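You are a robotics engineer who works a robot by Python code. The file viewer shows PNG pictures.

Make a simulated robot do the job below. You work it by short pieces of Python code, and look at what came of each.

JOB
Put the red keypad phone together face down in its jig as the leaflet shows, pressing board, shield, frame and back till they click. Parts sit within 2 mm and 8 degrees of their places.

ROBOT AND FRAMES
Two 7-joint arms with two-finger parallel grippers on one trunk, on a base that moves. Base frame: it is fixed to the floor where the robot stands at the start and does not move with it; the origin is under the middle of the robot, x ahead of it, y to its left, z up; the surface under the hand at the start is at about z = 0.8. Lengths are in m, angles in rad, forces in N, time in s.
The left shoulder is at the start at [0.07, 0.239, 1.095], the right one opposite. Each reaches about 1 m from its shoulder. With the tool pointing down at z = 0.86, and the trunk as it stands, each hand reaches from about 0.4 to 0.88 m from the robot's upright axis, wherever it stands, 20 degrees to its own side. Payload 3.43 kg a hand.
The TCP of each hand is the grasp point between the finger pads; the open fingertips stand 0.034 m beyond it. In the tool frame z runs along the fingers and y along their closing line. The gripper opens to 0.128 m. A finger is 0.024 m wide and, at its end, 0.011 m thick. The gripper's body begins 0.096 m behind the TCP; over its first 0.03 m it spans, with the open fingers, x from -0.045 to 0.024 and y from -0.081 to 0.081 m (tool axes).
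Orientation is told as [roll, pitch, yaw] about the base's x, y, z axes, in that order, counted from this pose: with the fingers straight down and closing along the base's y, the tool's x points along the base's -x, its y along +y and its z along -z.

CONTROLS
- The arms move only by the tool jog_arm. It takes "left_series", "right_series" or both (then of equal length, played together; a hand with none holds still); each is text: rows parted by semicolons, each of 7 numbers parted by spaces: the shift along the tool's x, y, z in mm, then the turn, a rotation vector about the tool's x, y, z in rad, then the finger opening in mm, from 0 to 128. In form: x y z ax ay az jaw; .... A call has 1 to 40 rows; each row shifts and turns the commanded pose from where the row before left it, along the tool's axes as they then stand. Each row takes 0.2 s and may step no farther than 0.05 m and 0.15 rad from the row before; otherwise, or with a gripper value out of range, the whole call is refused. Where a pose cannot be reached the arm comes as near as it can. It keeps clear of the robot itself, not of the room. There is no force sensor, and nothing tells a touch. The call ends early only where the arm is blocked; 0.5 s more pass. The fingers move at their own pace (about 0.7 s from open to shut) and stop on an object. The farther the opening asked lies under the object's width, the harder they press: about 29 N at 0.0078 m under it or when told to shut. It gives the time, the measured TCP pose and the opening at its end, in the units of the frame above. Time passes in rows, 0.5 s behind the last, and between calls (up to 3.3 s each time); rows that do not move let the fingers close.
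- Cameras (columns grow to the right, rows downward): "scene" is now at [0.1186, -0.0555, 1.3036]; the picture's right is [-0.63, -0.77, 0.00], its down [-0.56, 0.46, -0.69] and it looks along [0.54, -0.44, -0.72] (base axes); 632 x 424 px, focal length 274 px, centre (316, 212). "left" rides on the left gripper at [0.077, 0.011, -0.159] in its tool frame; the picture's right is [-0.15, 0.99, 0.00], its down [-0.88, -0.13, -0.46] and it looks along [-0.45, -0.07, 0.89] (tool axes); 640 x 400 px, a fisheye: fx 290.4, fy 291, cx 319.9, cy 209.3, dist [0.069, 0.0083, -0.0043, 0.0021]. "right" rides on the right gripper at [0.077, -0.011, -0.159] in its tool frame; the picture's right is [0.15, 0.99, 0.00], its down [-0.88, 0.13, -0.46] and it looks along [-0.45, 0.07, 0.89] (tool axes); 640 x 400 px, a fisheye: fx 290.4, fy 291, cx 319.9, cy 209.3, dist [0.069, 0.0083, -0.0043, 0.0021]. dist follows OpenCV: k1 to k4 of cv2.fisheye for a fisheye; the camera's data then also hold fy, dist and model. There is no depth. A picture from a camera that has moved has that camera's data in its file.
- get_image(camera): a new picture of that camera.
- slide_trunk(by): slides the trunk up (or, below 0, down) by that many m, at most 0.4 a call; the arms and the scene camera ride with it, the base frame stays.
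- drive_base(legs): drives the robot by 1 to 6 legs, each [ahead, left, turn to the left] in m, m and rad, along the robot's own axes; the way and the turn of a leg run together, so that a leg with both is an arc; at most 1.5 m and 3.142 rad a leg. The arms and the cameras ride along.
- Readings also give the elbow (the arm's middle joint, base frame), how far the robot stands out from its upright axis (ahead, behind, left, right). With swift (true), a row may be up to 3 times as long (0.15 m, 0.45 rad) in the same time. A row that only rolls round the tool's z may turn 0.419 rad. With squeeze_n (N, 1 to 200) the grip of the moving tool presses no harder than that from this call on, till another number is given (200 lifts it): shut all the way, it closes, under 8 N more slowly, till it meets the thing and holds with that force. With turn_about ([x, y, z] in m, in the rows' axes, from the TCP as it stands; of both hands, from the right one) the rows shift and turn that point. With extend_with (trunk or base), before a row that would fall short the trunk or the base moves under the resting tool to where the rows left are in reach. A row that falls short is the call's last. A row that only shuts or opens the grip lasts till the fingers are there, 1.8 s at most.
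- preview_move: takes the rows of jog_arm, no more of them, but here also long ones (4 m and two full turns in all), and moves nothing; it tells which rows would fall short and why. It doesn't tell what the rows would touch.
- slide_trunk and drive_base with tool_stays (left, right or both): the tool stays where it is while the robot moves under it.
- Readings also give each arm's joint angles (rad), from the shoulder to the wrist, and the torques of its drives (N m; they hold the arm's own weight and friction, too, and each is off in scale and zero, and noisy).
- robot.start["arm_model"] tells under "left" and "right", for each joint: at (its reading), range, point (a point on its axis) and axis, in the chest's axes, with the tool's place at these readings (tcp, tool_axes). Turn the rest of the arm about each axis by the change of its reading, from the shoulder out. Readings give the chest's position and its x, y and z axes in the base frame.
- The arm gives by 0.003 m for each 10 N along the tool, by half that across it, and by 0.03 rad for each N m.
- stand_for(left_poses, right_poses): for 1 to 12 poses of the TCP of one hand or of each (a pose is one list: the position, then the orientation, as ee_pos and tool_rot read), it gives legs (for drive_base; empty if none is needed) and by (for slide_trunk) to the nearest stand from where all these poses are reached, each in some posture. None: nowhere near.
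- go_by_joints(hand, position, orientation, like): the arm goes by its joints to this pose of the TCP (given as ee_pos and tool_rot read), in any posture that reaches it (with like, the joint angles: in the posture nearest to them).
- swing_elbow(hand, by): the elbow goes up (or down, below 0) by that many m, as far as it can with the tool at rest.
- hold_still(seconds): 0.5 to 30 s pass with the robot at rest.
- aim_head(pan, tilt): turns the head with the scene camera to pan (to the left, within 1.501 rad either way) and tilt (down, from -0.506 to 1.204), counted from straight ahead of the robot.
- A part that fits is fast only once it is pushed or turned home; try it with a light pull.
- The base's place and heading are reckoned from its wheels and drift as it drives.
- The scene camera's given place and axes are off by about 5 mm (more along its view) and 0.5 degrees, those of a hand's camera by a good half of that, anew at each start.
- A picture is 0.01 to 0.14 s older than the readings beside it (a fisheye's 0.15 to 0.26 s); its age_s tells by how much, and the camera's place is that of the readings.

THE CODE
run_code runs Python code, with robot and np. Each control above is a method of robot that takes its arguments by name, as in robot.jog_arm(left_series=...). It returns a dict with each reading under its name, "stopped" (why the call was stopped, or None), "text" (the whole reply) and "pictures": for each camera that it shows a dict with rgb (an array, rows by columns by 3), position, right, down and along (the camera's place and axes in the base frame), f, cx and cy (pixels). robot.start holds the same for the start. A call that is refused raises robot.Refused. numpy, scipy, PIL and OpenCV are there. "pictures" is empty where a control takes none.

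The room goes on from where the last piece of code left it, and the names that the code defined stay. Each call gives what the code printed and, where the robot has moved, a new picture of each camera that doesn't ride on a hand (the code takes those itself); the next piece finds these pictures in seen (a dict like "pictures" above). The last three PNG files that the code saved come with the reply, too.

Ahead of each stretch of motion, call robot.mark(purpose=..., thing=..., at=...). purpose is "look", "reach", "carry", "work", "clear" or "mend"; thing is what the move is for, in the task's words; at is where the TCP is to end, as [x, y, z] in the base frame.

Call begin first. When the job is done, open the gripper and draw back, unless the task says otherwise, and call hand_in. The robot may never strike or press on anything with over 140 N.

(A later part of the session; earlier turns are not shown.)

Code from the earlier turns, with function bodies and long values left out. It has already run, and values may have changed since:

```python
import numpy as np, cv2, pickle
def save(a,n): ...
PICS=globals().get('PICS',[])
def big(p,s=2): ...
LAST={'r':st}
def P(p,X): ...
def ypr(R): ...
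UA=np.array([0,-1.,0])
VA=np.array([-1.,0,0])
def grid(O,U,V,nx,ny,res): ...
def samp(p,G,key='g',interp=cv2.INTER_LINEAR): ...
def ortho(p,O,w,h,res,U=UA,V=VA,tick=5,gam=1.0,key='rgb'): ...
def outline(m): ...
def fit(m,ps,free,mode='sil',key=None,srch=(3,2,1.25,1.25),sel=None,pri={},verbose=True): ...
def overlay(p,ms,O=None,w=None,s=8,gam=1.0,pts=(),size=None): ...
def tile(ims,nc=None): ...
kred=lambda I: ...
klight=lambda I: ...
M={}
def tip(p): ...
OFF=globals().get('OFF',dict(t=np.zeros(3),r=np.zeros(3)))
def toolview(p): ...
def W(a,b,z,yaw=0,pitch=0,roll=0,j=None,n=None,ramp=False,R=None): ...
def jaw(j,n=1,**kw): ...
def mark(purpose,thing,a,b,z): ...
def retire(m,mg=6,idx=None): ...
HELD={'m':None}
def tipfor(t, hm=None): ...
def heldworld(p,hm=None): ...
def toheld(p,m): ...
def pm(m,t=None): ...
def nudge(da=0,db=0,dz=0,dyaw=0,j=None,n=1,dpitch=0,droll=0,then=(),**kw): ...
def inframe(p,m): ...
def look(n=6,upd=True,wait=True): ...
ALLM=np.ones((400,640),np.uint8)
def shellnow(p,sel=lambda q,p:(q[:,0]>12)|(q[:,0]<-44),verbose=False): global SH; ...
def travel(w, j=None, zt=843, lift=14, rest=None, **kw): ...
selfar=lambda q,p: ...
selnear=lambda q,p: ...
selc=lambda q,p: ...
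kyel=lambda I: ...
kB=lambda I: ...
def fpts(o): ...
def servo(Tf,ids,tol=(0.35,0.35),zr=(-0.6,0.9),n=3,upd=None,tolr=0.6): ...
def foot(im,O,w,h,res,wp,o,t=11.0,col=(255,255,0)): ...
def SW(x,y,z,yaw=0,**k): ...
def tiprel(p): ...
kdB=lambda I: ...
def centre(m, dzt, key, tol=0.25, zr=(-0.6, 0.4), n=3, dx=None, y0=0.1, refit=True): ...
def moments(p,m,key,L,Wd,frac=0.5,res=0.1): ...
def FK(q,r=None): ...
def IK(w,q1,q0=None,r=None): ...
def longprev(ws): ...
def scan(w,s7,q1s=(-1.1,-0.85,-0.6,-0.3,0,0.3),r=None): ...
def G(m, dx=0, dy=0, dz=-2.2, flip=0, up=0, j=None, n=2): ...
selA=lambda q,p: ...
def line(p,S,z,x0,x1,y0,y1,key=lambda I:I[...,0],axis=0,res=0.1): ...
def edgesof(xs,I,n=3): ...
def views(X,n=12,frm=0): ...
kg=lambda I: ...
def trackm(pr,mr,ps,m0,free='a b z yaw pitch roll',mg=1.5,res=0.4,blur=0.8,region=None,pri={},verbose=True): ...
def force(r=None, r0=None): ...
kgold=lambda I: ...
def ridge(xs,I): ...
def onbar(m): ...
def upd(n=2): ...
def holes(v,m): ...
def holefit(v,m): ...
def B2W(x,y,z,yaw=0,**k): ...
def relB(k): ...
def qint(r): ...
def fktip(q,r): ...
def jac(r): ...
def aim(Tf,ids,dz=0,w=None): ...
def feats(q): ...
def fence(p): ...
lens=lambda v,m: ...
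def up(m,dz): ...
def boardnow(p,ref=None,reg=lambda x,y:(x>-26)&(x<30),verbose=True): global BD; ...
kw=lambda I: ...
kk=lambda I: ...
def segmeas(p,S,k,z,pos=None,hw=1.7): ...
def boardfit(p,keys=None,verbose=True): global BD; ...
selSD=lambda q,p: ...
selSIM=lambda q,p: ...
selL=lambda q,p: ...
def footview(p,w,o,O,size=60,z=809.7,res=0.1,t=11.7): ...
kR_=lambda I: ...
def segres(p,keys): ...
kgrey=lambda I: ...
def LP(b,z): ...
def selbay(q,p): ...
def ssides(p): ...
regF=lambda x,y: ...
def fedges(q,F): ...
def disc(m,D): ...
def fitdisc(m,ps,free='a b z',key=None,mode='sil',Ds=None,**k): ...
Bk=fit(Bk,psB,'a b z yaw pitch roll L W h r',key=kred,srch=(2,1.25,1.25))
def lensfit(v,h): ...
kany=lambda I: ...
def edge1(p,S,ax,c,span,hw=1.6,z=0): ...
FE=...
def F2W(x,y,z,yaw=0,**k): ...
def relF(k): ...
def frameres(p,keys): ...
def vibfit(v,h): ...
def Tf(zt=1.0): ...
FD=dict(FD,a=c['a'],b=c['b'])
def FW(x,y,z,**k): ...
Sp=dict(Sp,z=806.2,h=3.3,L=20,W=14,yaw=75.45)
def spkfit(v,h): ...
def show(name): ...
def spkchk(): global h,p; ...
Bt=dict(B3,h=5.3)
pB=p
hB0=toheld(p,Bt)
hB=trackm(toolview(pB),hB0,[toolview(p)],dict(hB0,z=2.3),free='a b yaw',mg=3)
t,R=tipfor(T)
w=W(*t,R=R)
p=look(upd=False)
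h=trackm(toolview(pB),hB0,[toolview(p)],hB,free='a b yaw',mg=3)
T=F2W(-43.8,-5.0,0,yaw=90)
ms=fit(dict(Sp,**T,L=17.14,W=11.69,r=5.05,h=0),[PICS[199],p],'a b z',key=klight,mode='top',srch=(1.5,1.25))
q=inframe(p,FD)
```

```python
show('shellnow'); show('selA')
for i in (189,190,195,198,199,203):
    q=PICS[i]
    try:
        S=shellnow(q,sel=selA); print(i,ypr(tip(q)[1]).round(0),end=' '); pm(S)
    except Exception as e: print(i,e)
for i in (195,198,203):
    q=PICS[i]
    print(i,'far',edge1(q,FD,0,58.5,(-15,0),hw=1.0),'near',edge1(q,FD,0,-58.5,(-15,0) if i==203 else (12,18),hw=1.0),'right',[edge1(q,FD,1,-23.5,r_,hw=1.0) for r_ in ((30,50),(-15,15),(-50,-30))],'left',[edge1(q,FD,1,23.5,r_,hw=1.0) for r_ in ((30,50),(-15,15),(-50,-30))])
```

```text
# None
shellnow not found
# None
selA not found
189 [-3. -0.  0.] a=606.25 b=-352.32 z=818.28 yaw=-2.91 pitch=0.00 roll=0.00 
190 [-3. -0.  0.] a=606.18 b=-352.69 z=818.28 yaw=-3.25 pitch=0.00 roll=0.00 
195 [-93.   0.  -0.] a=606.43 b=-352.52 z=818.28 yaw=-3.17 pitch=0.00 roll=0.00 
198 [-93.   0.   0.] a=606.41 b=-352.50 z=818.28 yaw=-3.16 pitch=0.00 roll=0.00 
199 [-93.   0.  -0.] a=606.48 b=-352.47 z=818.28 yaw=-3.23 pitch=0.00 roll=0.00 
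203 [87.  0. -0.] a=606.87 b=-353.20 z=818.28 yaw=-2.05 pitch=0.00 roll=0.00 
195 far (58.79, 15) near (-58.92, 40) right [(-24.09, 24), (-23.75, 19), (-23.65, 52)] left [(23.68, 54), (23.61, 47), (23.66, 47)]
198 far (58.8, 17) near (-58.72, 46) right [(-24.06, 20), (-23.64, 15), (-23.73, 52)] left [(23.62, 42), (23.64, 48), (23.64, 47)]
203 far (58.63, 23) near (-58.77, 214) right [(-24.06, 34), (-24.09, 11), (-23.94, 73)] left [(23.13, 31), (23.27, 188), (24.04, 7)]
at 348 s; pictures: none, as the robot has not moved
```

```python
def batchk():
    global p,h
    p=look(upd=False)
    h=trackm(toolview(pB),hB0,[toolview(p)],hB,free='a b z yaw pitch roll',mg=3)
    h=trackm(toolview(pB),hB0,[toolview(p)],hB,free='a b yaw',mg=3)
    relF(heldworld(p,h)); q=p
    print('far',edge1(q,FD,0,58.5,(-15,0),hw=1.0),'near',edge1(q,FD,0,-58.5,(-15,0),hw=1.0),'right',[edge1(q,FD,1,-23.5,r_,hw=1.0) for r_ in ((30,50),(-50,-30))],'left',edge1(q,FD,1,23.5,(-15,15),hw=1.0), 'spk',edge1(p,FD,0,-36.4,(-15,-11),hw=1.2),edge1(p,FD,0,-51,(-15,-11),hw=1.2))
    save(ortho(inframe(p,FD),np.array([4,0,0.]),60,80,0.08,tick=5,gam=0.6),'b.png')
nudge(-0.3,-0.25,-2.3,dyaw=0.2)
batchk()
```

```text
t=348.8 rows=1 err=[-0.6 -0.3  2.9] open=52.7 q=[-0.785, 1.26, 1.176, 1.37, 1.271, -1.873, -1.534]
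n=82 med=0.12 #204 tip [ 610.57 -352.61  826.58] ypr [86.68  0.02 -0.07] sd [0.04 0.03 0.06] | vs cmd [0.38 0.76 1.  ] [-0.2  2.8 -4.4] | vs reading [-0.7  0.6 -0.7] open 52.7
track rms 0.25 n 8190 a=0.06 b=0.07 z=2.16 yaw=89.65 pitch=0.52 roll=-0.42 
track rms 0.25 n 8190 a=0.00 b=0.06 z=2.30 yaw=89.84 pitch=-0.06 roll=-0.01 
in shell frame [ 4.3  -0.09  6.6 ] yaw 179.74 pitch 0.01 roll 0.01
far (59.0, 51) near (-58.75, 212) right [(-23.95, 31), (-23.88, 78)] left (23.28, 203) spk (-36.24, 97) (-50.92, 120)
at 349 s; pictures: scene, b.png
```

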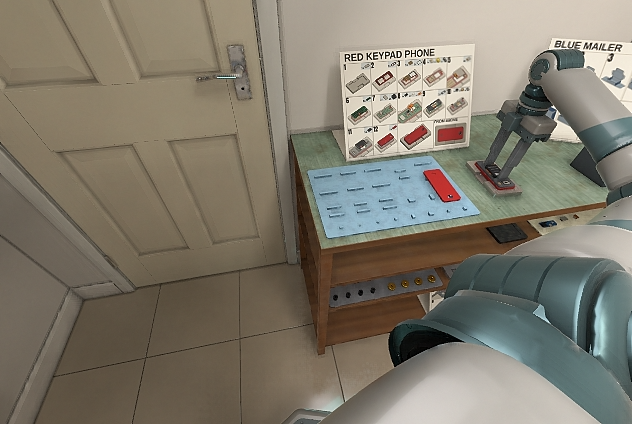

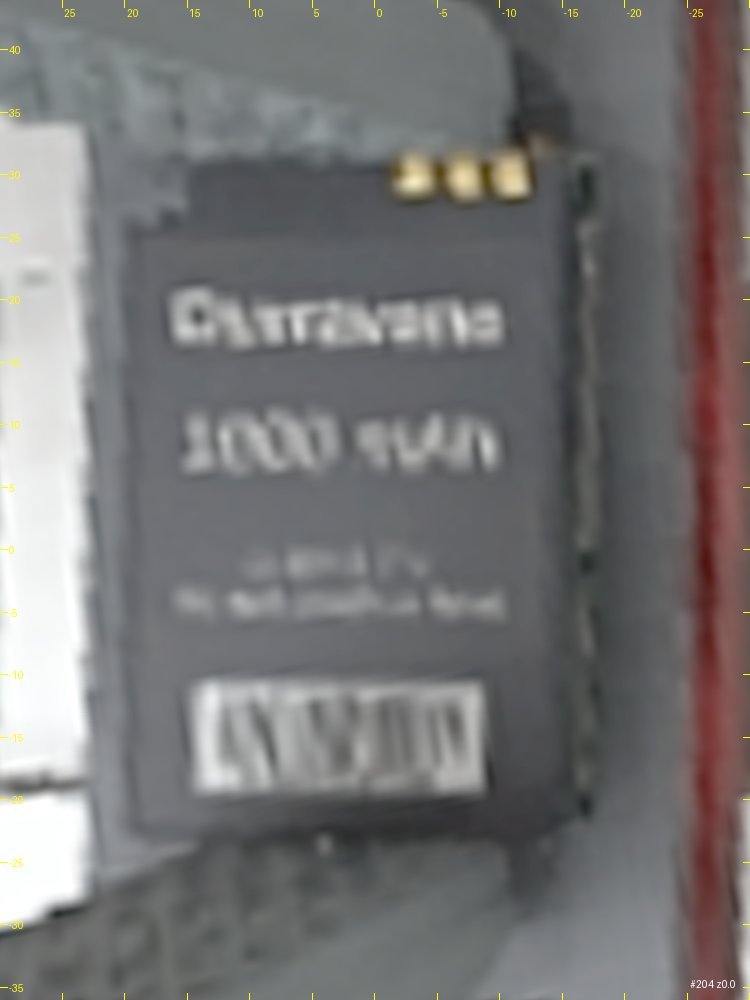

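```python
nudge(0.35,-0.15,-1.3)
batchk()
```

```text
t=349.9 rows=1 err=[1.3 0.6 2.4] open=52.7 q=[-0.784, 1.262, 1.168, 1.367, 1.272, -1.864, -1.532]
n=81 med=0.12 #205 tip [ 611.93 -352.22  824.78] ypr [86.68 -0.   -0.1 ] sd [0.04 0.03 0.06] | vs cmd [1.38 1.3  0.5 ] [ 0.2  2.3 -4.3] | vs reading [-0.3  0.5 -1.8] open 52.7
track rms 0.25 n 8190 a=0.09 b=0.08 z=2.10 yaw=89.66 pitch=0.49 roll=-0.55 
track rms 0.25 n 8190 a=0.00 b=0.06 z=2.30 yaw=89.85 pitch=-0.06 roll=-0.01 
in shell frame [5.63 0.38 4.8 ] yaw 179.75 pitch 0.04 roll -0.01
far (58.86, 26) near (-58.68, 231) right [(-23.87, 34), (-23.9, 79)] left (23.27, 193) spk (-36.45, 83) (-51.01, 80)
at 350 s; pictures: scene, b.png
```

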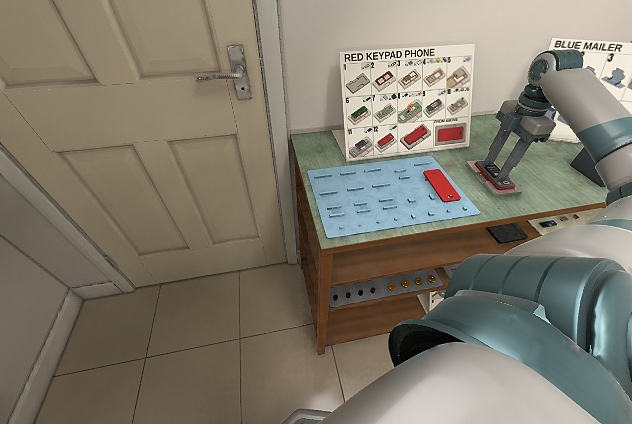

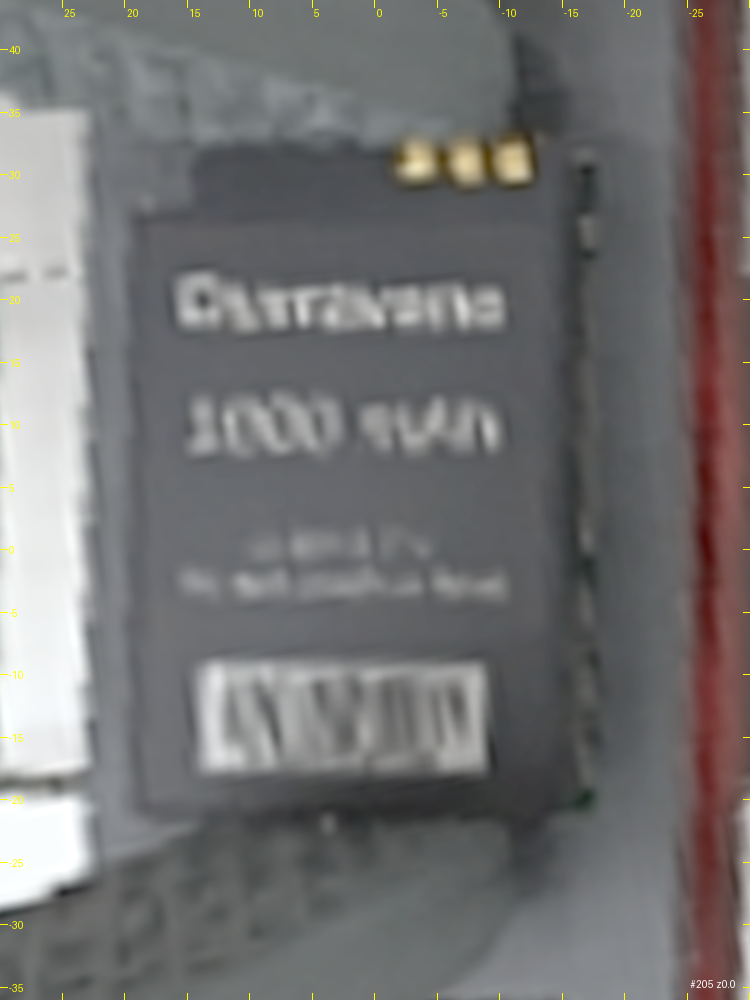

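```python
nudge(-0.75,-0.5,0.0)
batchk()
```

```text
t=350.7 rows=1 err=[1.9 1.  2.3] open=52.7 q=[-0.784, 1.26, 1.169, 1.368, 1.272, -1.864, -1.534]
n=81 med=0.13 #206 tip [ 611.86 -352.25  824.74] ypr [86.68 -0.   -0.1 ] sd [0.04 0.03 0.06] | vs cmd [2.07 1.76 0.46] [ 0.2  2.3 -4.4] | vs reading [-0.2  0.6 -1.8] open 52.7
track rms 0.25 n 8190 a=0.09 b=0.08 z=2.09 yaw=89.67 pitch=0.48 roll=-0.55 
track rms 0.25 n 8190 a=0.00 b=0.06 z=2.30 yaw=89.85 pitch=-0.06 roll=-0.01 
in shell frame [5.57 0.35 4.76] yaw 179.75 pitch 0.04 roll -0.01
far (58.8, 26) near (-58.67, 226) right [(-23.83, 35), (-23.92, 76)] left (23.25, 195) spk (-36.42, 91) (-50.83, 80)
at 351 s; pictures: scene, b.png
```

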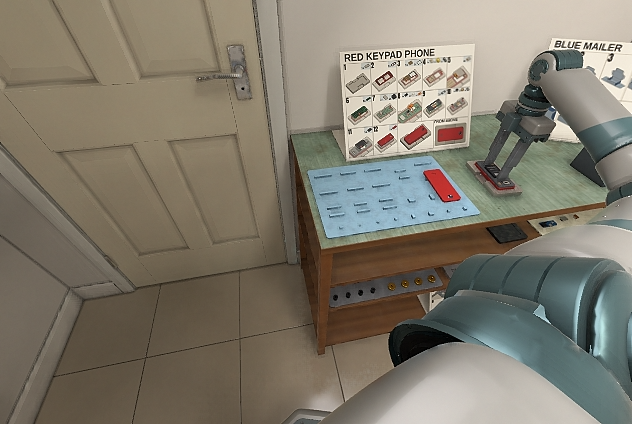

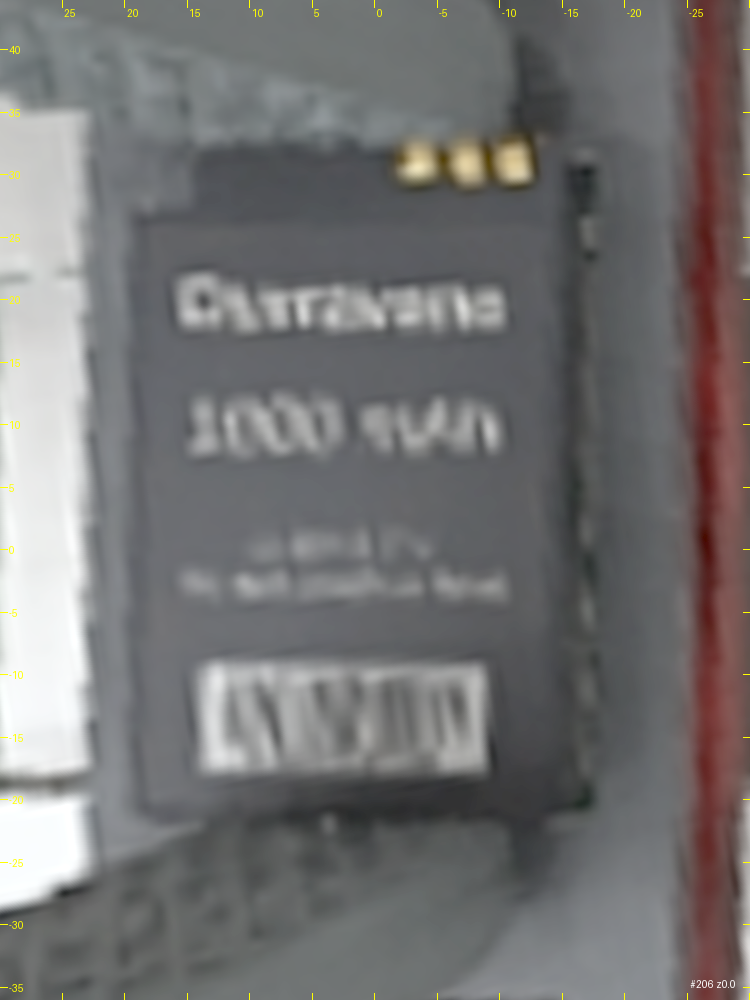

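```python
print(force(None,PICS[204]['rd']))
nudge(0.1,0.05,0.4)
batchk()
```

```text
[ 1.1 -0.4  1.3]
t=351.8 rows=1 err=[0.6 0.8 1.6] open=52.7 q=[-0.784, 1.26, 1.171, 1.37, 1.271, -1.868, -1.532]
n=81 med=0.12 #207 tip [ 611.14 -352.21  825.16] ypr [86.67  0.01 -0.11] sd [0.04 0.03 0.06] | vs cmd [1.24 1.75 0.48] [-0.1  2.2 -4.5] | vs reading [ 1.   0.5 -1.5] open 52.7
track rms 0.25 n 8190 a=0.10 b=0.08 z=2.07 yaw=89.67 pitch=0.44 roll=-0.54 
track rms 0.25 n 8190 a=0.00 b=0.06 z=2.30 yaw=89.85 pitch=-0.06 roll=-0.01 
in shell frame [4.84 0.34 5.18] yaw 179.74 pitch 0.05 roll 0.0
far (59.08, 37) near (-58.72, 226) right [(-23.94, 39), (-23.92, 80)] left (23.25, 197) spk (-36.17, 81) (-50.79, 83)
at 352 s; pictures: scene, b.png
```

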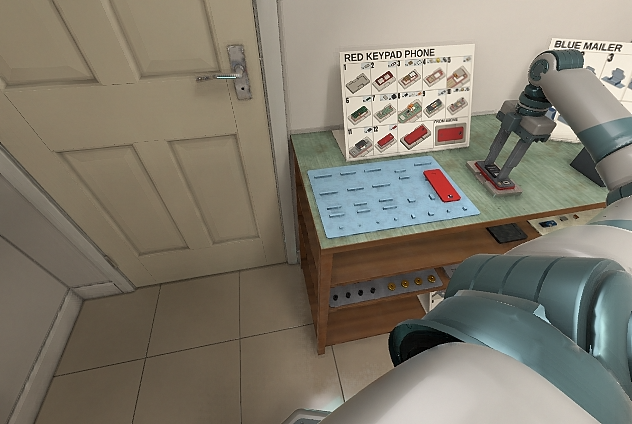

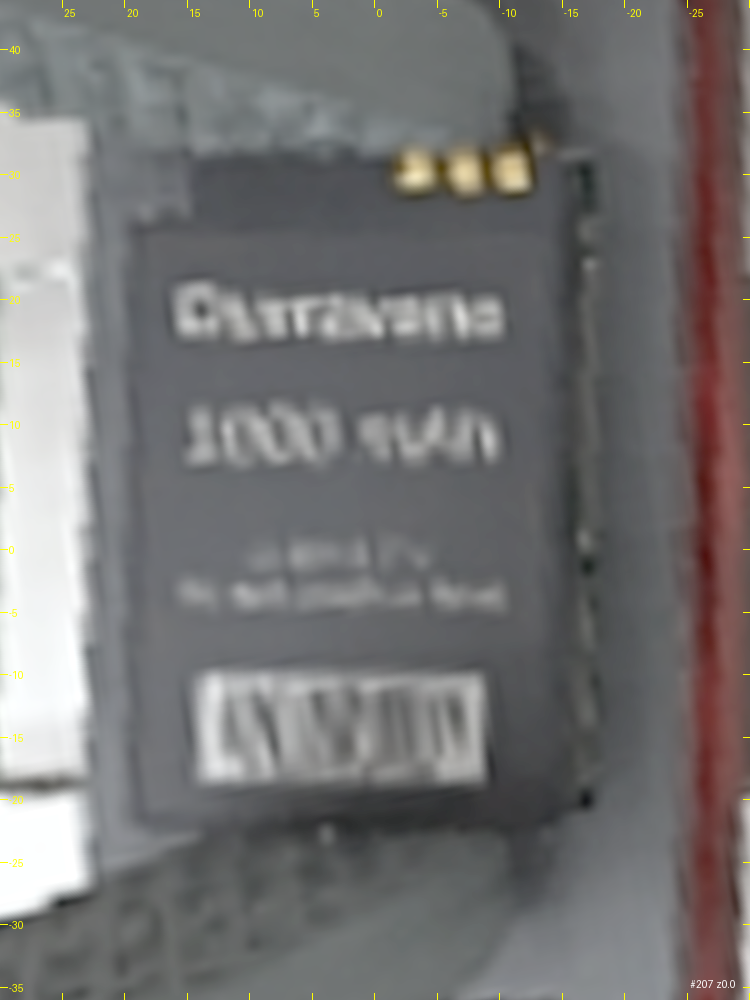

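```python
nudge(0.0,-0.45,-0.25)
batchk()
```

```text
t=352.5 rows=1 err=[0.4 1.1 1.9] open=52.7 q=[-0.784, 1.258, 1.171, 1.37, 1.271, -1.868, -1.532]
n=81 med=0.12 #208 tip [ 611.13 -352.23  825.13] ypr [86.67  0.02 -0.1 ] sd [0.04 0.03 0.06] | vs cmd [1.23 2.19 0.7 ] [-0.3  2.3 -4.6] | vs reading [ 1.   0.5 -1.5] open 52.7
track rms 0.25 n 8190 a=0.10 b=0.08 z=2.06 yaw=89.71 pitch=0.33 roll=-0.49 
track rms 0.25 n 8190 a=0.00 b=0.06 z=2.30 yaw=89.85 pitch=-0.06 roll=-0.01 
in shell frame [4.83 0.32 5.15] yaw 179.73 pitch 0.04 roll 0.01
far (59.08, 42) near (-58.67, 228) right [(-23.89, 36), (-23.89, 78)] left (23.26, 199) spk (-36.13, 81) (-50.75, 84)
at 353 s; pictures: scene, b.png
```

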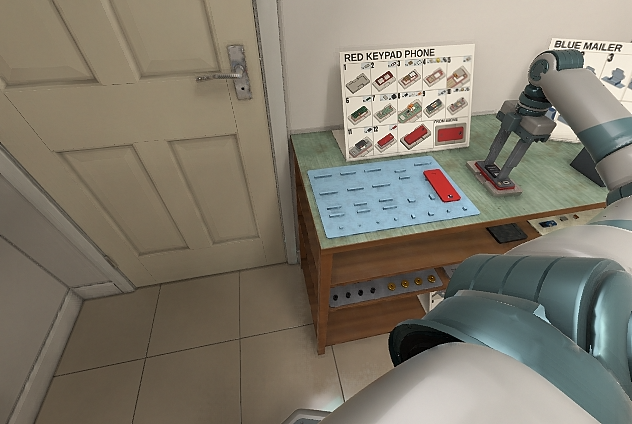

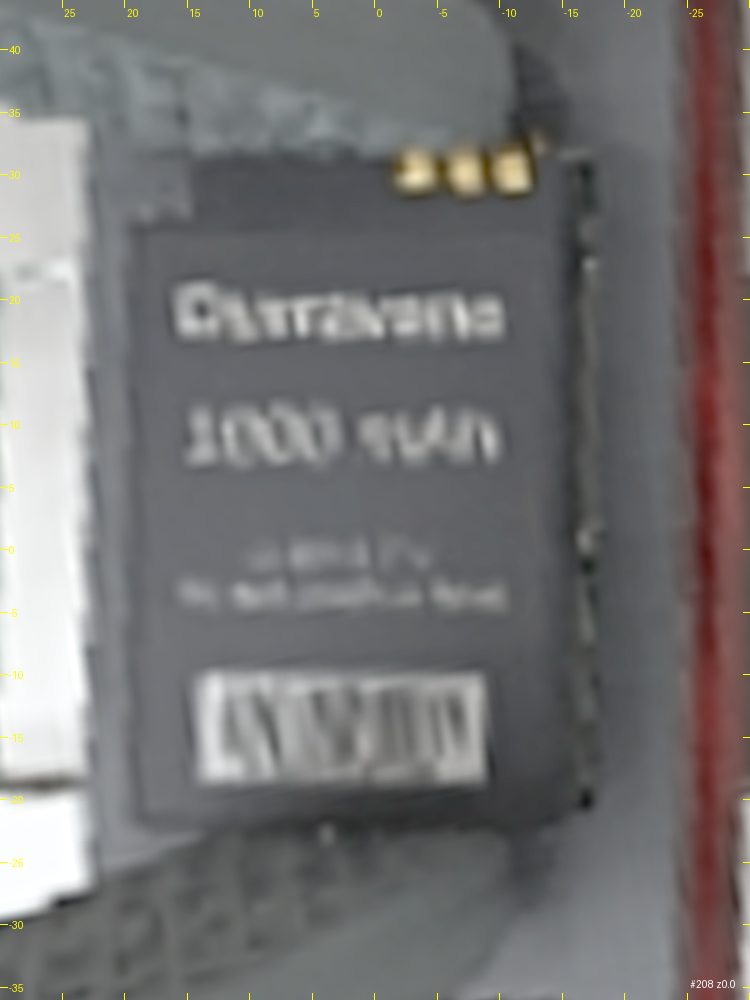

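```python
print({k:v for k,v in M['lens'].items()} if 'lens' in M else M.keys())
ims=[]
for i in (184,185,189,195,203,208):
    q=PICS[i]; ims.append(ortho(inframe(q,FD),np.array([48.25,0,1.5]),24,24,0.06,tick=2,gam=0.8)); print(i,ypr(tip(q)[1]).round(0),q['C'].round(0))
save(tile(ims,3),'a.png')
```

```text
{'a': 672.3, 'b': -177.75, 'z': 806.1, 'h': 3.1, 'L': 12.5, 'W': 12.5, 'r': 6.24, 'ns': (0, 0, 5), 'al': 0.5, 'yaw': 0}
184 [-3. -0.  0.] [ 485. -340. 1008.]
185 [-3. -0.  0.] [ 485. -340. 1008.]
189 [-3. -0.  0.] [ 486. -340. 1009.]
195 [-93.   0.  -0.] [ 557. -275. 1011.]
203 [87.  0. -0.] [ 615. -429. 1014.]
208 [87.  0. -0.] [ 615. -429. 1011.]
at 353 s; pictures: a.png
```

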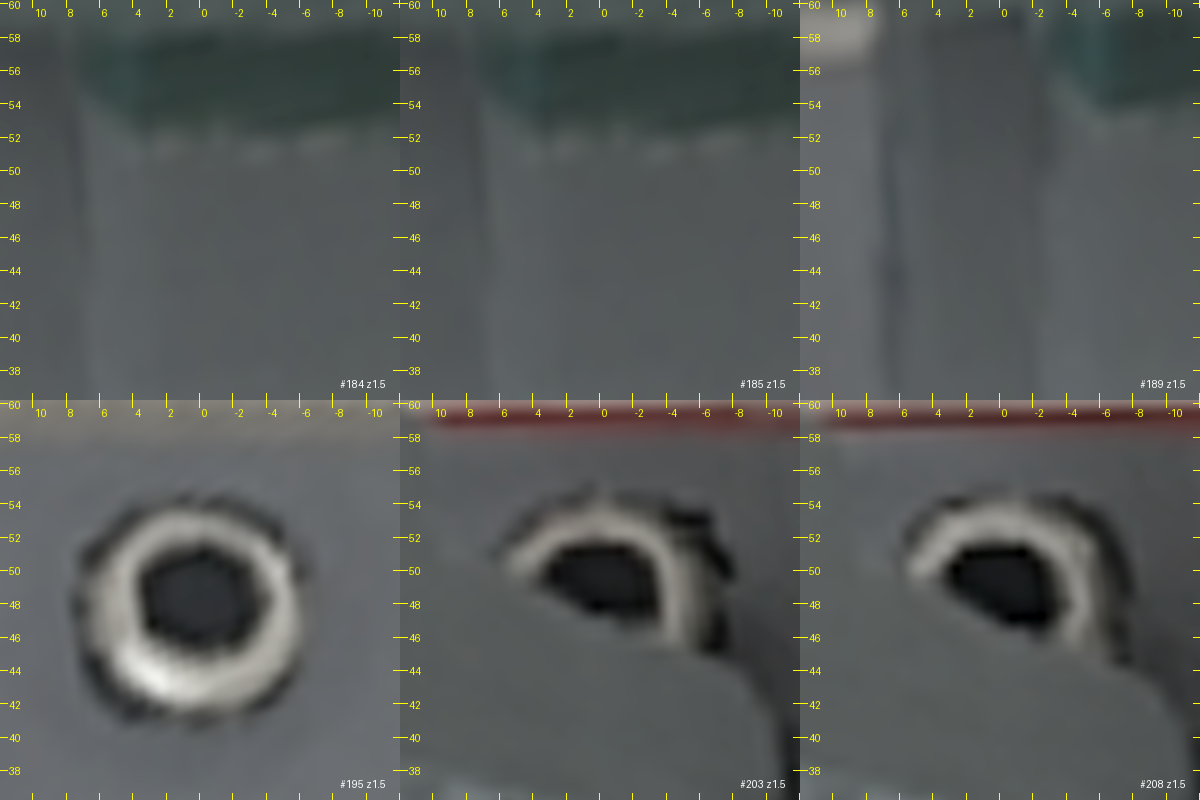

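```python
nudge(0.1,-0.35,-0.1)
batchk()
```

```text
t=353.3 rows=1 err=[0.3 1.5 2. ] open=52.7 q=[-0.784, 1.258, 1.171, 1.37, 1.271, -1.868, -1.532]
n=81 med=0.12 #209 tip [ 611.36 -352.4   824.56] ypr [86.68 -0.   -0.1 ] sd [0.04 0.03 0.06] | vs cmd [1.36 2.36 0.22] [ 0.2  2.3 -4.4] | vs reading [ 0.2  0.  -1.7] open 52.7
track rms 0.25 n 8190 a=0.08 b=0.08 z=2.11 yaw=89.66 pitch=0.47 roll=-0.52 
track rms 0.25 n 8190 a=0.00 b=0.06 z=2.30 yaw=89.85 pitch=-0.06 roll=-0.01 
in shell frame [5.08 0.16 4.57] yaw 179.74 pitch 0.04 roll -0.01
far (59.04, 26) near (-58.67, 226) right [(-23.8, 32), (-23.91, 68)] left (23.24, 191) spk (-36.33, 79) (-50.79, 85)
at 354 s; pictures: scene, b.png
```

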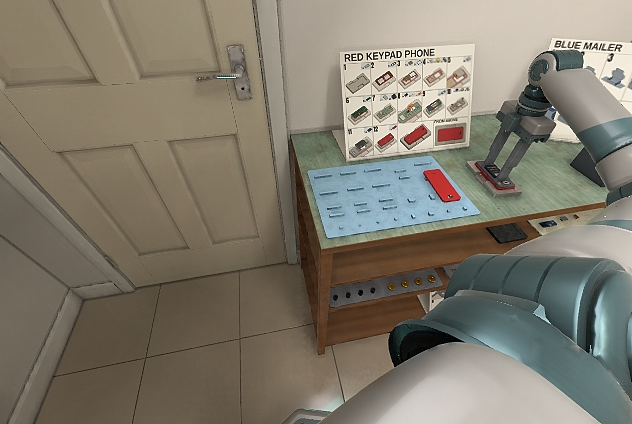

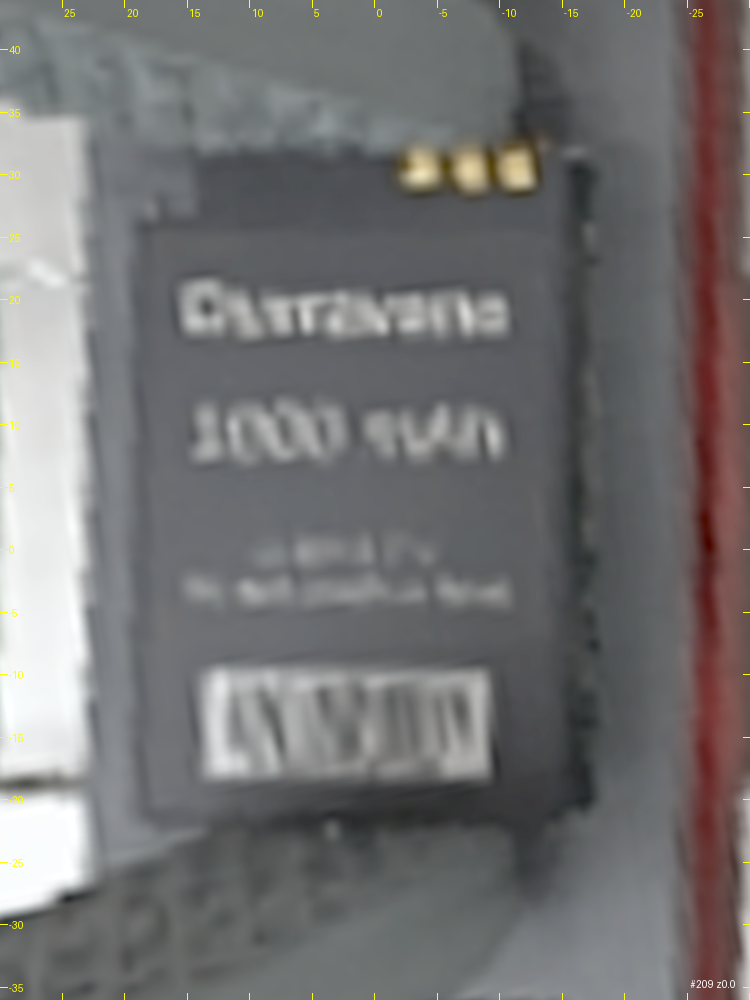

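```python
nudge(-0.2,-0.3,0.0)
batchk()
```

```text
t=354.8 rows=1 err=[0.  1.3 2.8] open=52.7 q=[-0.784, 1.258, 1.171, 1.368, 1.269, -1.866, -1.538]
n=81 med=0.12 #210 tip [ 610.77 -353.26  824.61] ypr [86.7   0.01 -0.14] sd [0.04 0.03 0.06] | vs cmd [0.98 1.81 0.28] [-0.1  1.6 -4.1] | vs reading [ 0.5  0.1 -1.7] open 52.7
track rms 0.25 n 8190 a=0.08 b=0.07 z=2.12 yaw=89.67 pitch=0.45 roll=-0.48 
track rms 0.25 n 8190 a=0.00 b=0.06 z=2.30 yaw=89.84 pitch=-0.06 roll=-0.01 
in shell frame [ 4.54 -0.72  4.63] yaw 179.76 pitch 0.08 roll 0.0
far (58.78, 40) near (-58.68, 219) right [(-23.86, 32), (-23.93, 83)] left (23.23, 191) spk (-36.1, 93) (-50.83, 104)
at 355 s; pictures: scene, b.png
```

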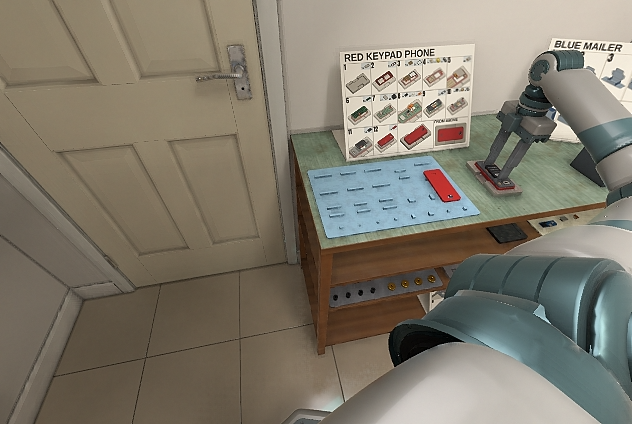

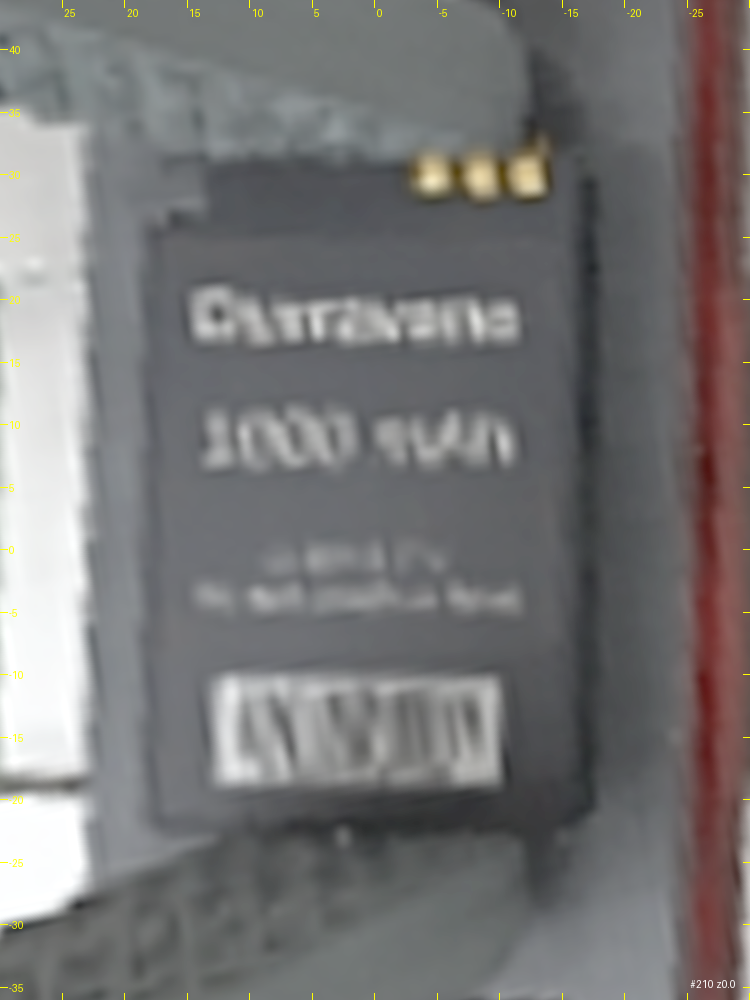

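```python
def stretch(im,lo=None,hi=None):
    g=im.astype(np.float32); lo=np.percentile(g,1) if lo is None else lo; hi=np.percentile(g,99) if hi is None else hi
    return np.clip((g-lo)/(hi-lo)*255,0,255).astype(np.uint8)
ims=[]
for i in (204,208,209,210):
    q=inframe(PICS[i],FD)
    ims.append(stretch(ortho(q,np.array([5,-16,0.]),14,64,0.06,tick=2,gam=1),30,130))
    I=samp(q,grid(np.array([3,-17,0.]),UA,VA,41,100,0.2),'rgb',cv2.INTER_CUBIC).astype(float).mean(2)
    print(i,I.mean(0)[::2].round(0))
print((-17-(np.arange(41)-20)*0.2)[::2].round(1))
save(tile(ims),'a.png')
for i in (204,208,209,210):
    q=inframe(PICS[i],FD)
    I=samp(q,grid(np.array([3,19,0.]),UA,VA,41,100,0.2),'rgb',cv2.INTER_CUBIC).astype(float).mean(2)
    print(i,I.mean(0)[::2].round(0))
print((19-(np.arange(41)-20)*0.2)[::2].round(1))
```

```text
204 [50. 47. 44. 40. 36. 31. 27. 27. 32. 38. 41. 39. 33. 29. 29. 31. 34. 37. 39. 41. 42.]
208 [49. 46. 43. 40. 36. 31. 27. 25. 30. 38. 42. 40. 37. 36. 37. 39. 41. 43. 45. 46. 48.]
209 [49. 48. 45. 42. 38. 34. 28. 24. 22. 26. 32. 36. 39. 40. 40. 41. 42. 44. 46. 47. 48.]
210 [51. 52. 52. 51. 48. 45. 41. 37. 30. 24. 21. 23. 27. 32. 36. 38. 38. 40. 41. 42. 44.]
[-13.  -13.4 -13.8 -14.2 -14.6 -15.  -15.4 -15.8 -16.2 -16.6 -17.  -17.4 -17.8 -18.2 -18.6 -19.  -19.4 -19.8 -20.2 -20.6 -21. ]
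204 [123.  88.  76.  78.  83.  83.  78.  69.  61.  57.  59.  63.  66.  67.  66.  66.  66.  66.  67.  69.  74.]
208 [127.  92.  77.  77.  83.  85.  83.  76.  67.  59.  56.  58.  62.  64.  65.  65.  64.  64.  65.  66.  68.]
209 [120.  89.  77.  77.  82.  85.  86.  83.  76.  67.  58.  54.  56.  60.  63.  64.  64.  63.  63.  63.  64.]
210 [129.  98.  84.  82.  85.  88.  89.  91.  91.  88.  82.  72.  62.  57.  58.  62.  66.  67.  66.  66.  66.]
[23.  22.6 22.2 21.8 21.4 21.  20.6 20.2 19.8 19.4 19.  18.6 18.2 17.8 17.4 17.  16.6 16.2 15.8 15.4 15. ]
at 355 s; pictures: a.png
```

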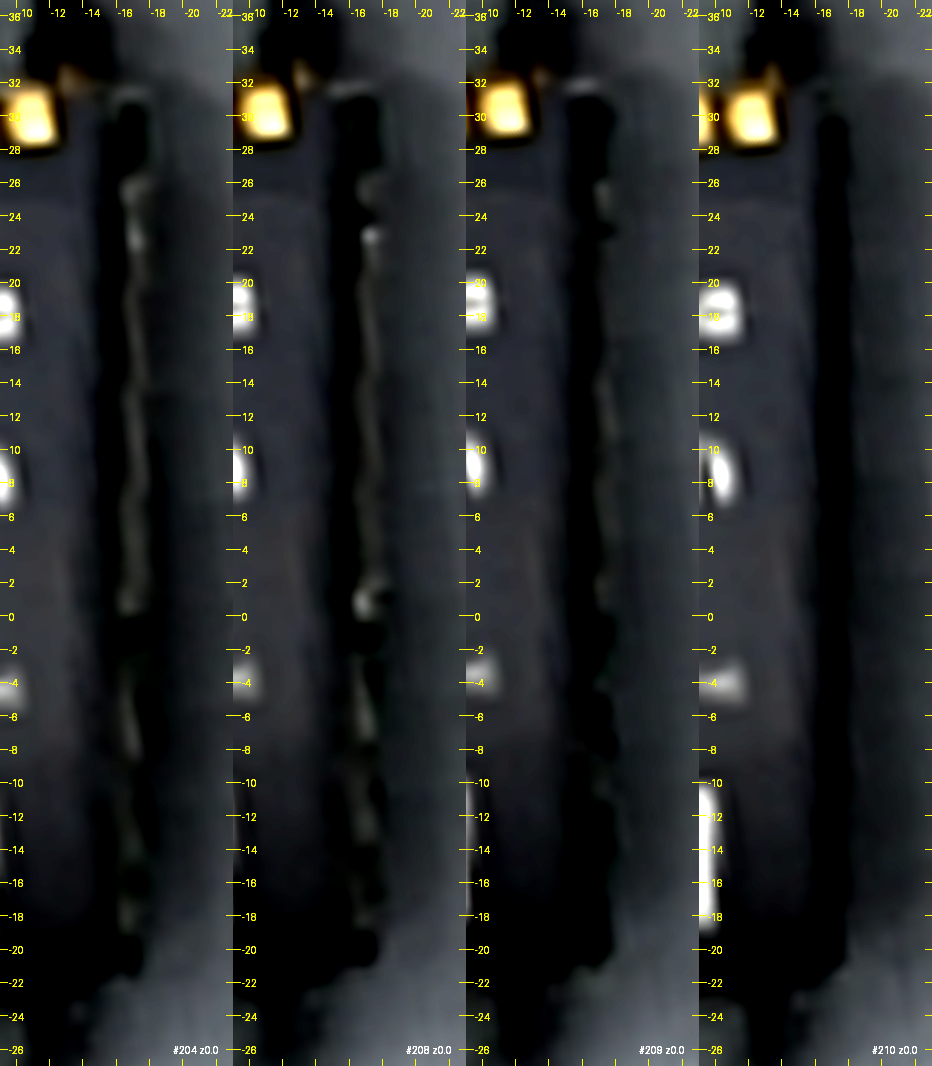

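```python
hBw=heldworld(p,h)
jaw(57,squeeze_n=200)
HELD['m']=None
p=look(upd=False)
save(ortho(inframe(p,FD),np.array([4,0,0.]),60,80,0.08,tick=5,gam=0.6),'b.png')
m0=dict(Bt,**F2W(4.6,-0.4,0,yaw=180),pitch=0,roll=0)
m=trackm(PICS[210],hBw,[p],m0,free='a b z yaw pitch roll',mg=3); relF(m)
```

```text
t=355.8 open=56.6 stopped=None
n=82 med=0.13 #211 tip [ 610.85 -353.75  824.56] ypr [87.2  -0.01 -0.05] sd [0.04 0.03 0.06] | vs cmd [1.05 1.32 0.23] [0.3 3.2 4.7] | vs reading [ 0.2  0.3 -1.6] open 56.6
numpy/_core/_methods.py:222: RuntimeWarning: Degrees of freedom <= 0 for slice
  ret = _var(a, axis=axis, dtype=dtype, out=out, ddof=ddof,
numpy/_core/_methods.py:180: RuntimeWarning: invalid value encountered in divide
  arrmean = um.true_divide(arrmean, div, out=arrmean,
numpy/_core/_methods.py:214: RuntimeWarning: invalid value encountered in divide
  ret = ret.dtype.type(ret / rcount)
track rms nan n 0 a=610.79 b=-352.93 z=822.28 yaw=176.78 pitch=0.00 roll=0.00 
in shell frame [ 4.6 -0.4  0. ] yaw -180.0 pitch 0.0 roll 0.0
at 356 s; pictures: scene, b.png
```

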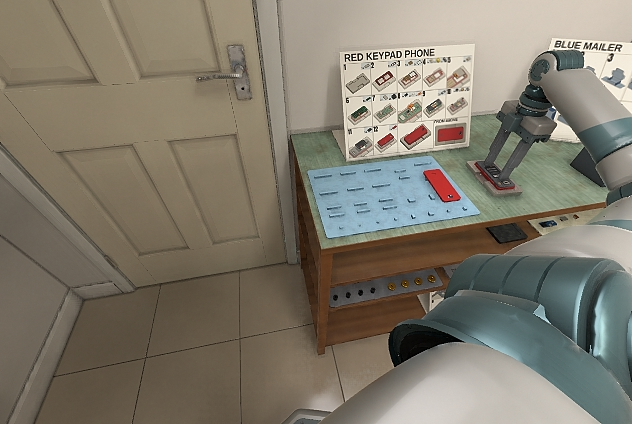

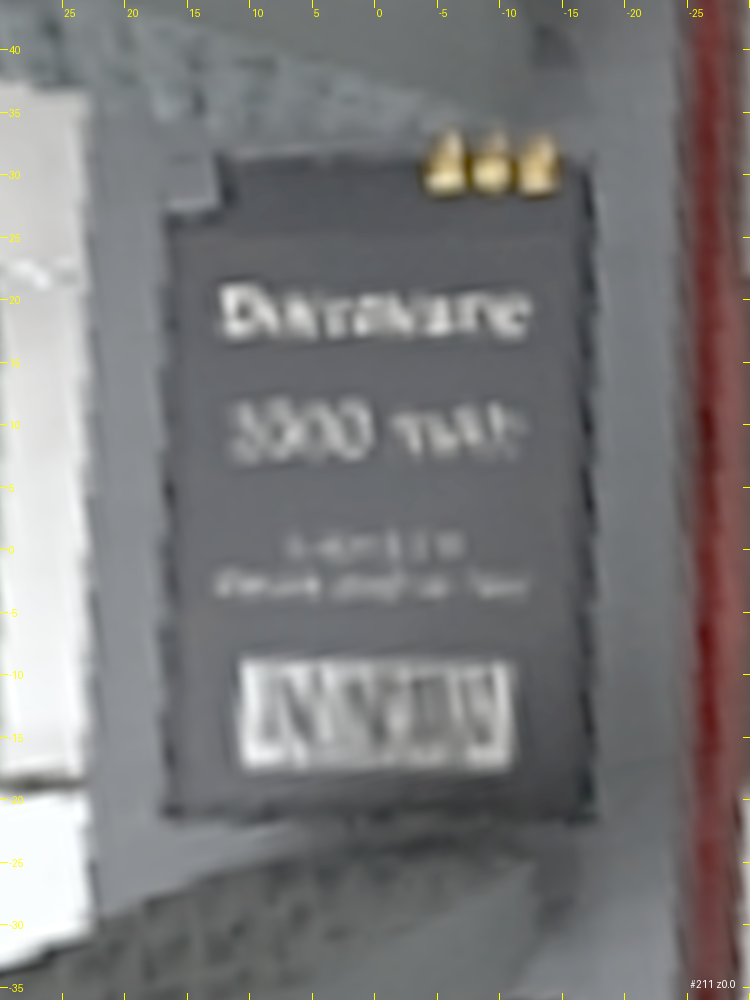

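```python
m=trackm(toolview(pB),hB0,[dict(p,mask=ALLM)],m0,free='a b z yaw pitch roll',mg=3); relF(m)
print(Bk)
good=[]
for q in PICS[20:]:
    if q.get('cam')!='right' or 'C' not in q: continue
    top=outline(Bk)[0]; uv=P(q,top); ins=(uv[:,0]>5)&(uv[:,0]<635)&(uv[:,1]>5)&(uv[:,1]<395)
    mk=np.zeros(len(uv),bool); mk[ins]=q['mask'][uv[ins,1].astype(int),uv[ins,0].astype(int)]>0
    d=np.linalg.norm(q['C']-[Bk['a'],Bk['b'],Bk['z']])
    if mk.mean()>0.55 and d<270: good.append(q['idx']); print(q['idx'],round(mk.mean(),2),q['C'].round(0),ypr(tip(q)[1]).round(0),end=' | ')
```

```text
track rms 0.38 n 8190 a=611.28 b=-352.58 z=822.01 yaw=176.84 pitch=0.02 roll=1.25 
in shell frame [ 5.07 -0.02 -0.28] yaw -179.95 pitch 0.02 roll 1.25
{'a': np.float64(598.3286384257323), 'b': np.float64(-185.85965091711265), 'z': np.float64(814.4193297559365), 'L': np.float64(121.55749037961299), 'W': np.float64(50.93287858108968), 'h': np.float64(6.939169584501539), 'r': np.float64(7.2938558167299234), 'yaw': np.float64(-0.10192768238490522), 'pitch': np.float64(-3.4698789156241485), 'roll': np.float64(-0.03288679096602353), 'ns': (30, 12, 3)}
20 1.0 [ 528. -354.  996.] [ 0. -1. -0.] | 21 1.0 [ 528. -354.  995.] [ 0. -1. -0.] | 22 1.0 [ 529. -354.  993.] [ 0. -1. -0.] | 51 1.0 [ 553. -355. 1011.] [ 0.  0. -0.] | 52 1.0 [ 553. -356. 1004.] [ 1. -0. -0.] | 53 1.0 [ 553. -356. 1005.] [ 1. -0. -0.] | 64 1.0 [ 588. -370. 1011.] [ 1.  0. -0.] | 65 1.0 [ 589. -369. 1004.] [ 0. -0.  0.] | 66 1.0 [ 588. -368. 1004.] [ 0. -0.  0.] | 67 1.0 [ 588. -369. 1004.] [ 0. -0.  0.] | 68 1.0 [ 588. -369. 1004.] [ 0. -0.  0.] | 69 1.0 [ 588. -369. 1004.] [ 0. -0.  0.] | 70 1.0 [ 588. -369. 1005.] [ 0. -0.  0.] | 71 1.0 [ 587. -369. 1005.] [ 0. -0.  0.] | 72 1.0 [ 587. -369. 1005.] [0. 0. 0.] | 73 1.0 [ 564.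 -367. 1000.] [ 0. -0. -0.] | 74 1.0 [ 569. -367. 1000.] [ 0. -0. -0.] | 75 1.0 [ 567. -364. 1014.] [ 0. -0. -0.] | 76 1.0 [ 535. -291. 1023.] [-16.  -0.  -0.] | 77 0.56 [ 458. -119. 1003.] [-64.   0.  -0.] | 87 1.0 [ 588. -359. 1008.] [-4. -0. -0.] | 88 1.0 [ 586. -361. 1004.] [-4. -0.  0.] | 89 1.0 [ 586. -361. 1003.] [-4. -0.  0.] | 90 1.0 [ 586. -361. 1003.] [-4. -0.  0.] | 94 1.0 [ 553. -358. 1008.] [-3.  0. -0.] | 95 1.0 [ 553. -359. 1004.] [-3.  0. -0.] | 96 1.0 [ 555. -359. 1005.] [-3.  0. -0.] | 97 1.0 [ 555. -359. 1005.] [-3.  0. -0.] | 98 1.0 [ 554. -359. 1005.] [-3.  0. -0.] | 99 1.0 [ 554. -359. 1004.] [-3.  0. -0.] | 104 1.0 [ 531. -358. 1009.] [-3. -0. -0.] | 105 1.0 [ 531. -358. 1005.] [-3.  0.  0.] | 106 1.0 [ 532. -357. 1004.] [-3.  0.  0.] | 107 1.0 [ 532. -358. 1005.] [-3.  1.  0.] | 108 1.0 [ 530. -355. 1002.] [-3. -0.  1.] | 109 1.0 [ 530. -356. 1002.] [-3. -0.  1.] | 110 1.0 [ 531. -354. 1006.] [-3. -0.  0.] | 134 1.0 [ 573. -359. 1007.] [-3. -0.  0.] | 135 1.0 [ 574. -360. 1003.] [-3. -0.  0.] | 136 1.0 [ 574. -359. 1002.] [-4. -0.  0.] | 137 1.0 [533.   1. 994.] [ 3. -0.  0.] | 138 1.0 [533.   2. 989.] [3. 0. 0.] | 139 1.0 [533.   2. 989.] [ 3.  0. -0.] | 154 0.69 [ 632.  -65. 1003.] [-81.   0.   0.] | 155 0.71 [632. -67. 989.] [-81.   0.  -0.] | 156 0.72 [633. -67. 989.] [-81.   0.  -0.] | 160 0.67 [ 653.  -99. 1007.] [-167.   -0.   -9.] | 161 0.68 [654. -94. 994.] [-167.   -0.   -9.] | 162 0.71 [655. -94. 994.] [-167.   -0.   -9.] | 164 1.0 [ 527. -358. 1007.] [-3. -0.  0.] | 165 1.0 [ 526. -358. 1007.] [-3. -0.  0.] | 166 1.0 [ 530. -355. 1008.] [-3. -0. -0.] | 167 1.0 [ 532. -356. 1013.] [-3.  0.  0.] | 168 0.76 [ 598. -187. 1005.] [-0. -0. -0.] | 169 0.65 [ 601. -185.  989.] [-0. -0.  0.] | 170 0.65 [ 601. -185.  989.] [-0. -0.  0.] | 171 0.64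 [ 601. -186.  989.] [-0. -0.  0.] | 172 0.64 [ 600. -186.  989.] [-0. -0.  0.] | 173 1.0 [ 583. -359. 1012.] [-3. -0. -0.] | 174 1.0 [ 582. -359. 1009.] [-3. -0. -0.] | 175 1.0 [ 582. -359. 1009.] [-3. -0. -0.] | 176 1.0 [ 582. -359. 1009.] [-3. -0. -0.] |
at 356 s; pictures: none, as the robot has not moved
```

```python
ids=[76,77,104,137,154,160,168,169,173,200,201]
ps=[PICS[i] for i in ids]
K1=fit(Bk,ps,'a b z yaw pitch roll L W h r',key=kred)
save(tile([overlay(q,K1,size=450,gam=0.8) for q in ps[:9]],3),'a.png')
w=G(K1,0,0,-3.5,flip=180); print(w['t'],ypr(w['R']),w['yawto'])
save(tile([footview(PICS[i],w,58,(598,-186),150,z=809.7,res=0.22) for i in (168,137)]),'b.png')
scan(w,-2.6)
print(LAST['r']['right_joint angles'])
```

```text
a=598.38(0.02) b=-185.83(0.02) z=813.99(0.04) yaw=-0.01(0.03) pitch=-3.53(0.04) roll=0.00(0.06) L=121.82(0.04) W=51.77(0.05) h=6.03(0.07) r=7.65(0.11) | n [96, 54, 91, 96, 66, 64, 74, 62, 96, 55, 53] med 0.10px
[ 598.5940047  -185.82501796  810.49712267] [179.99441735   3.52843833  -0.00205577] 179.99441734841096
   [-1.1   1.29  1.21  1.86  1.45 -1.65 -2.63] 0.0 elbow [ 0.13 -0.4   1.04] margin 0.05
   [-0.85  1.26  1.05  1.86  1.39 -1.74 -2.65] 0.0 elbow [ 0.13 -0.4   1.01] margin 0.26
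   [-0.6   1.2   0.92  1.86  1.32 -1.87 -2.67] 0.0 elbow [ 0.14 -0.39  0.97] margin 0.14
   [-0.3   1.1   0.81  1.86  1.18 -2.06 -2.74] 0.0 elbow [ 0.17 -0.37  0.92] margin -0.05
   [ 0.    0.94  0.77  1.86  0.93 -2.3  -2.91] 0.0 elbow [ 0.22 -0.33  0.86] margin -0.29
   [ 0.3   0.74  0.83  1.86  0.44 -2.52 -3.31] 0.0 elbow [ 0.3  -0.27  0.81] margin -0.51
[-0.784, 1.26, 1.171, 1.365, 1.271, -1.866, -1.548]
at 356 s; pictures: a.png, b.png
```

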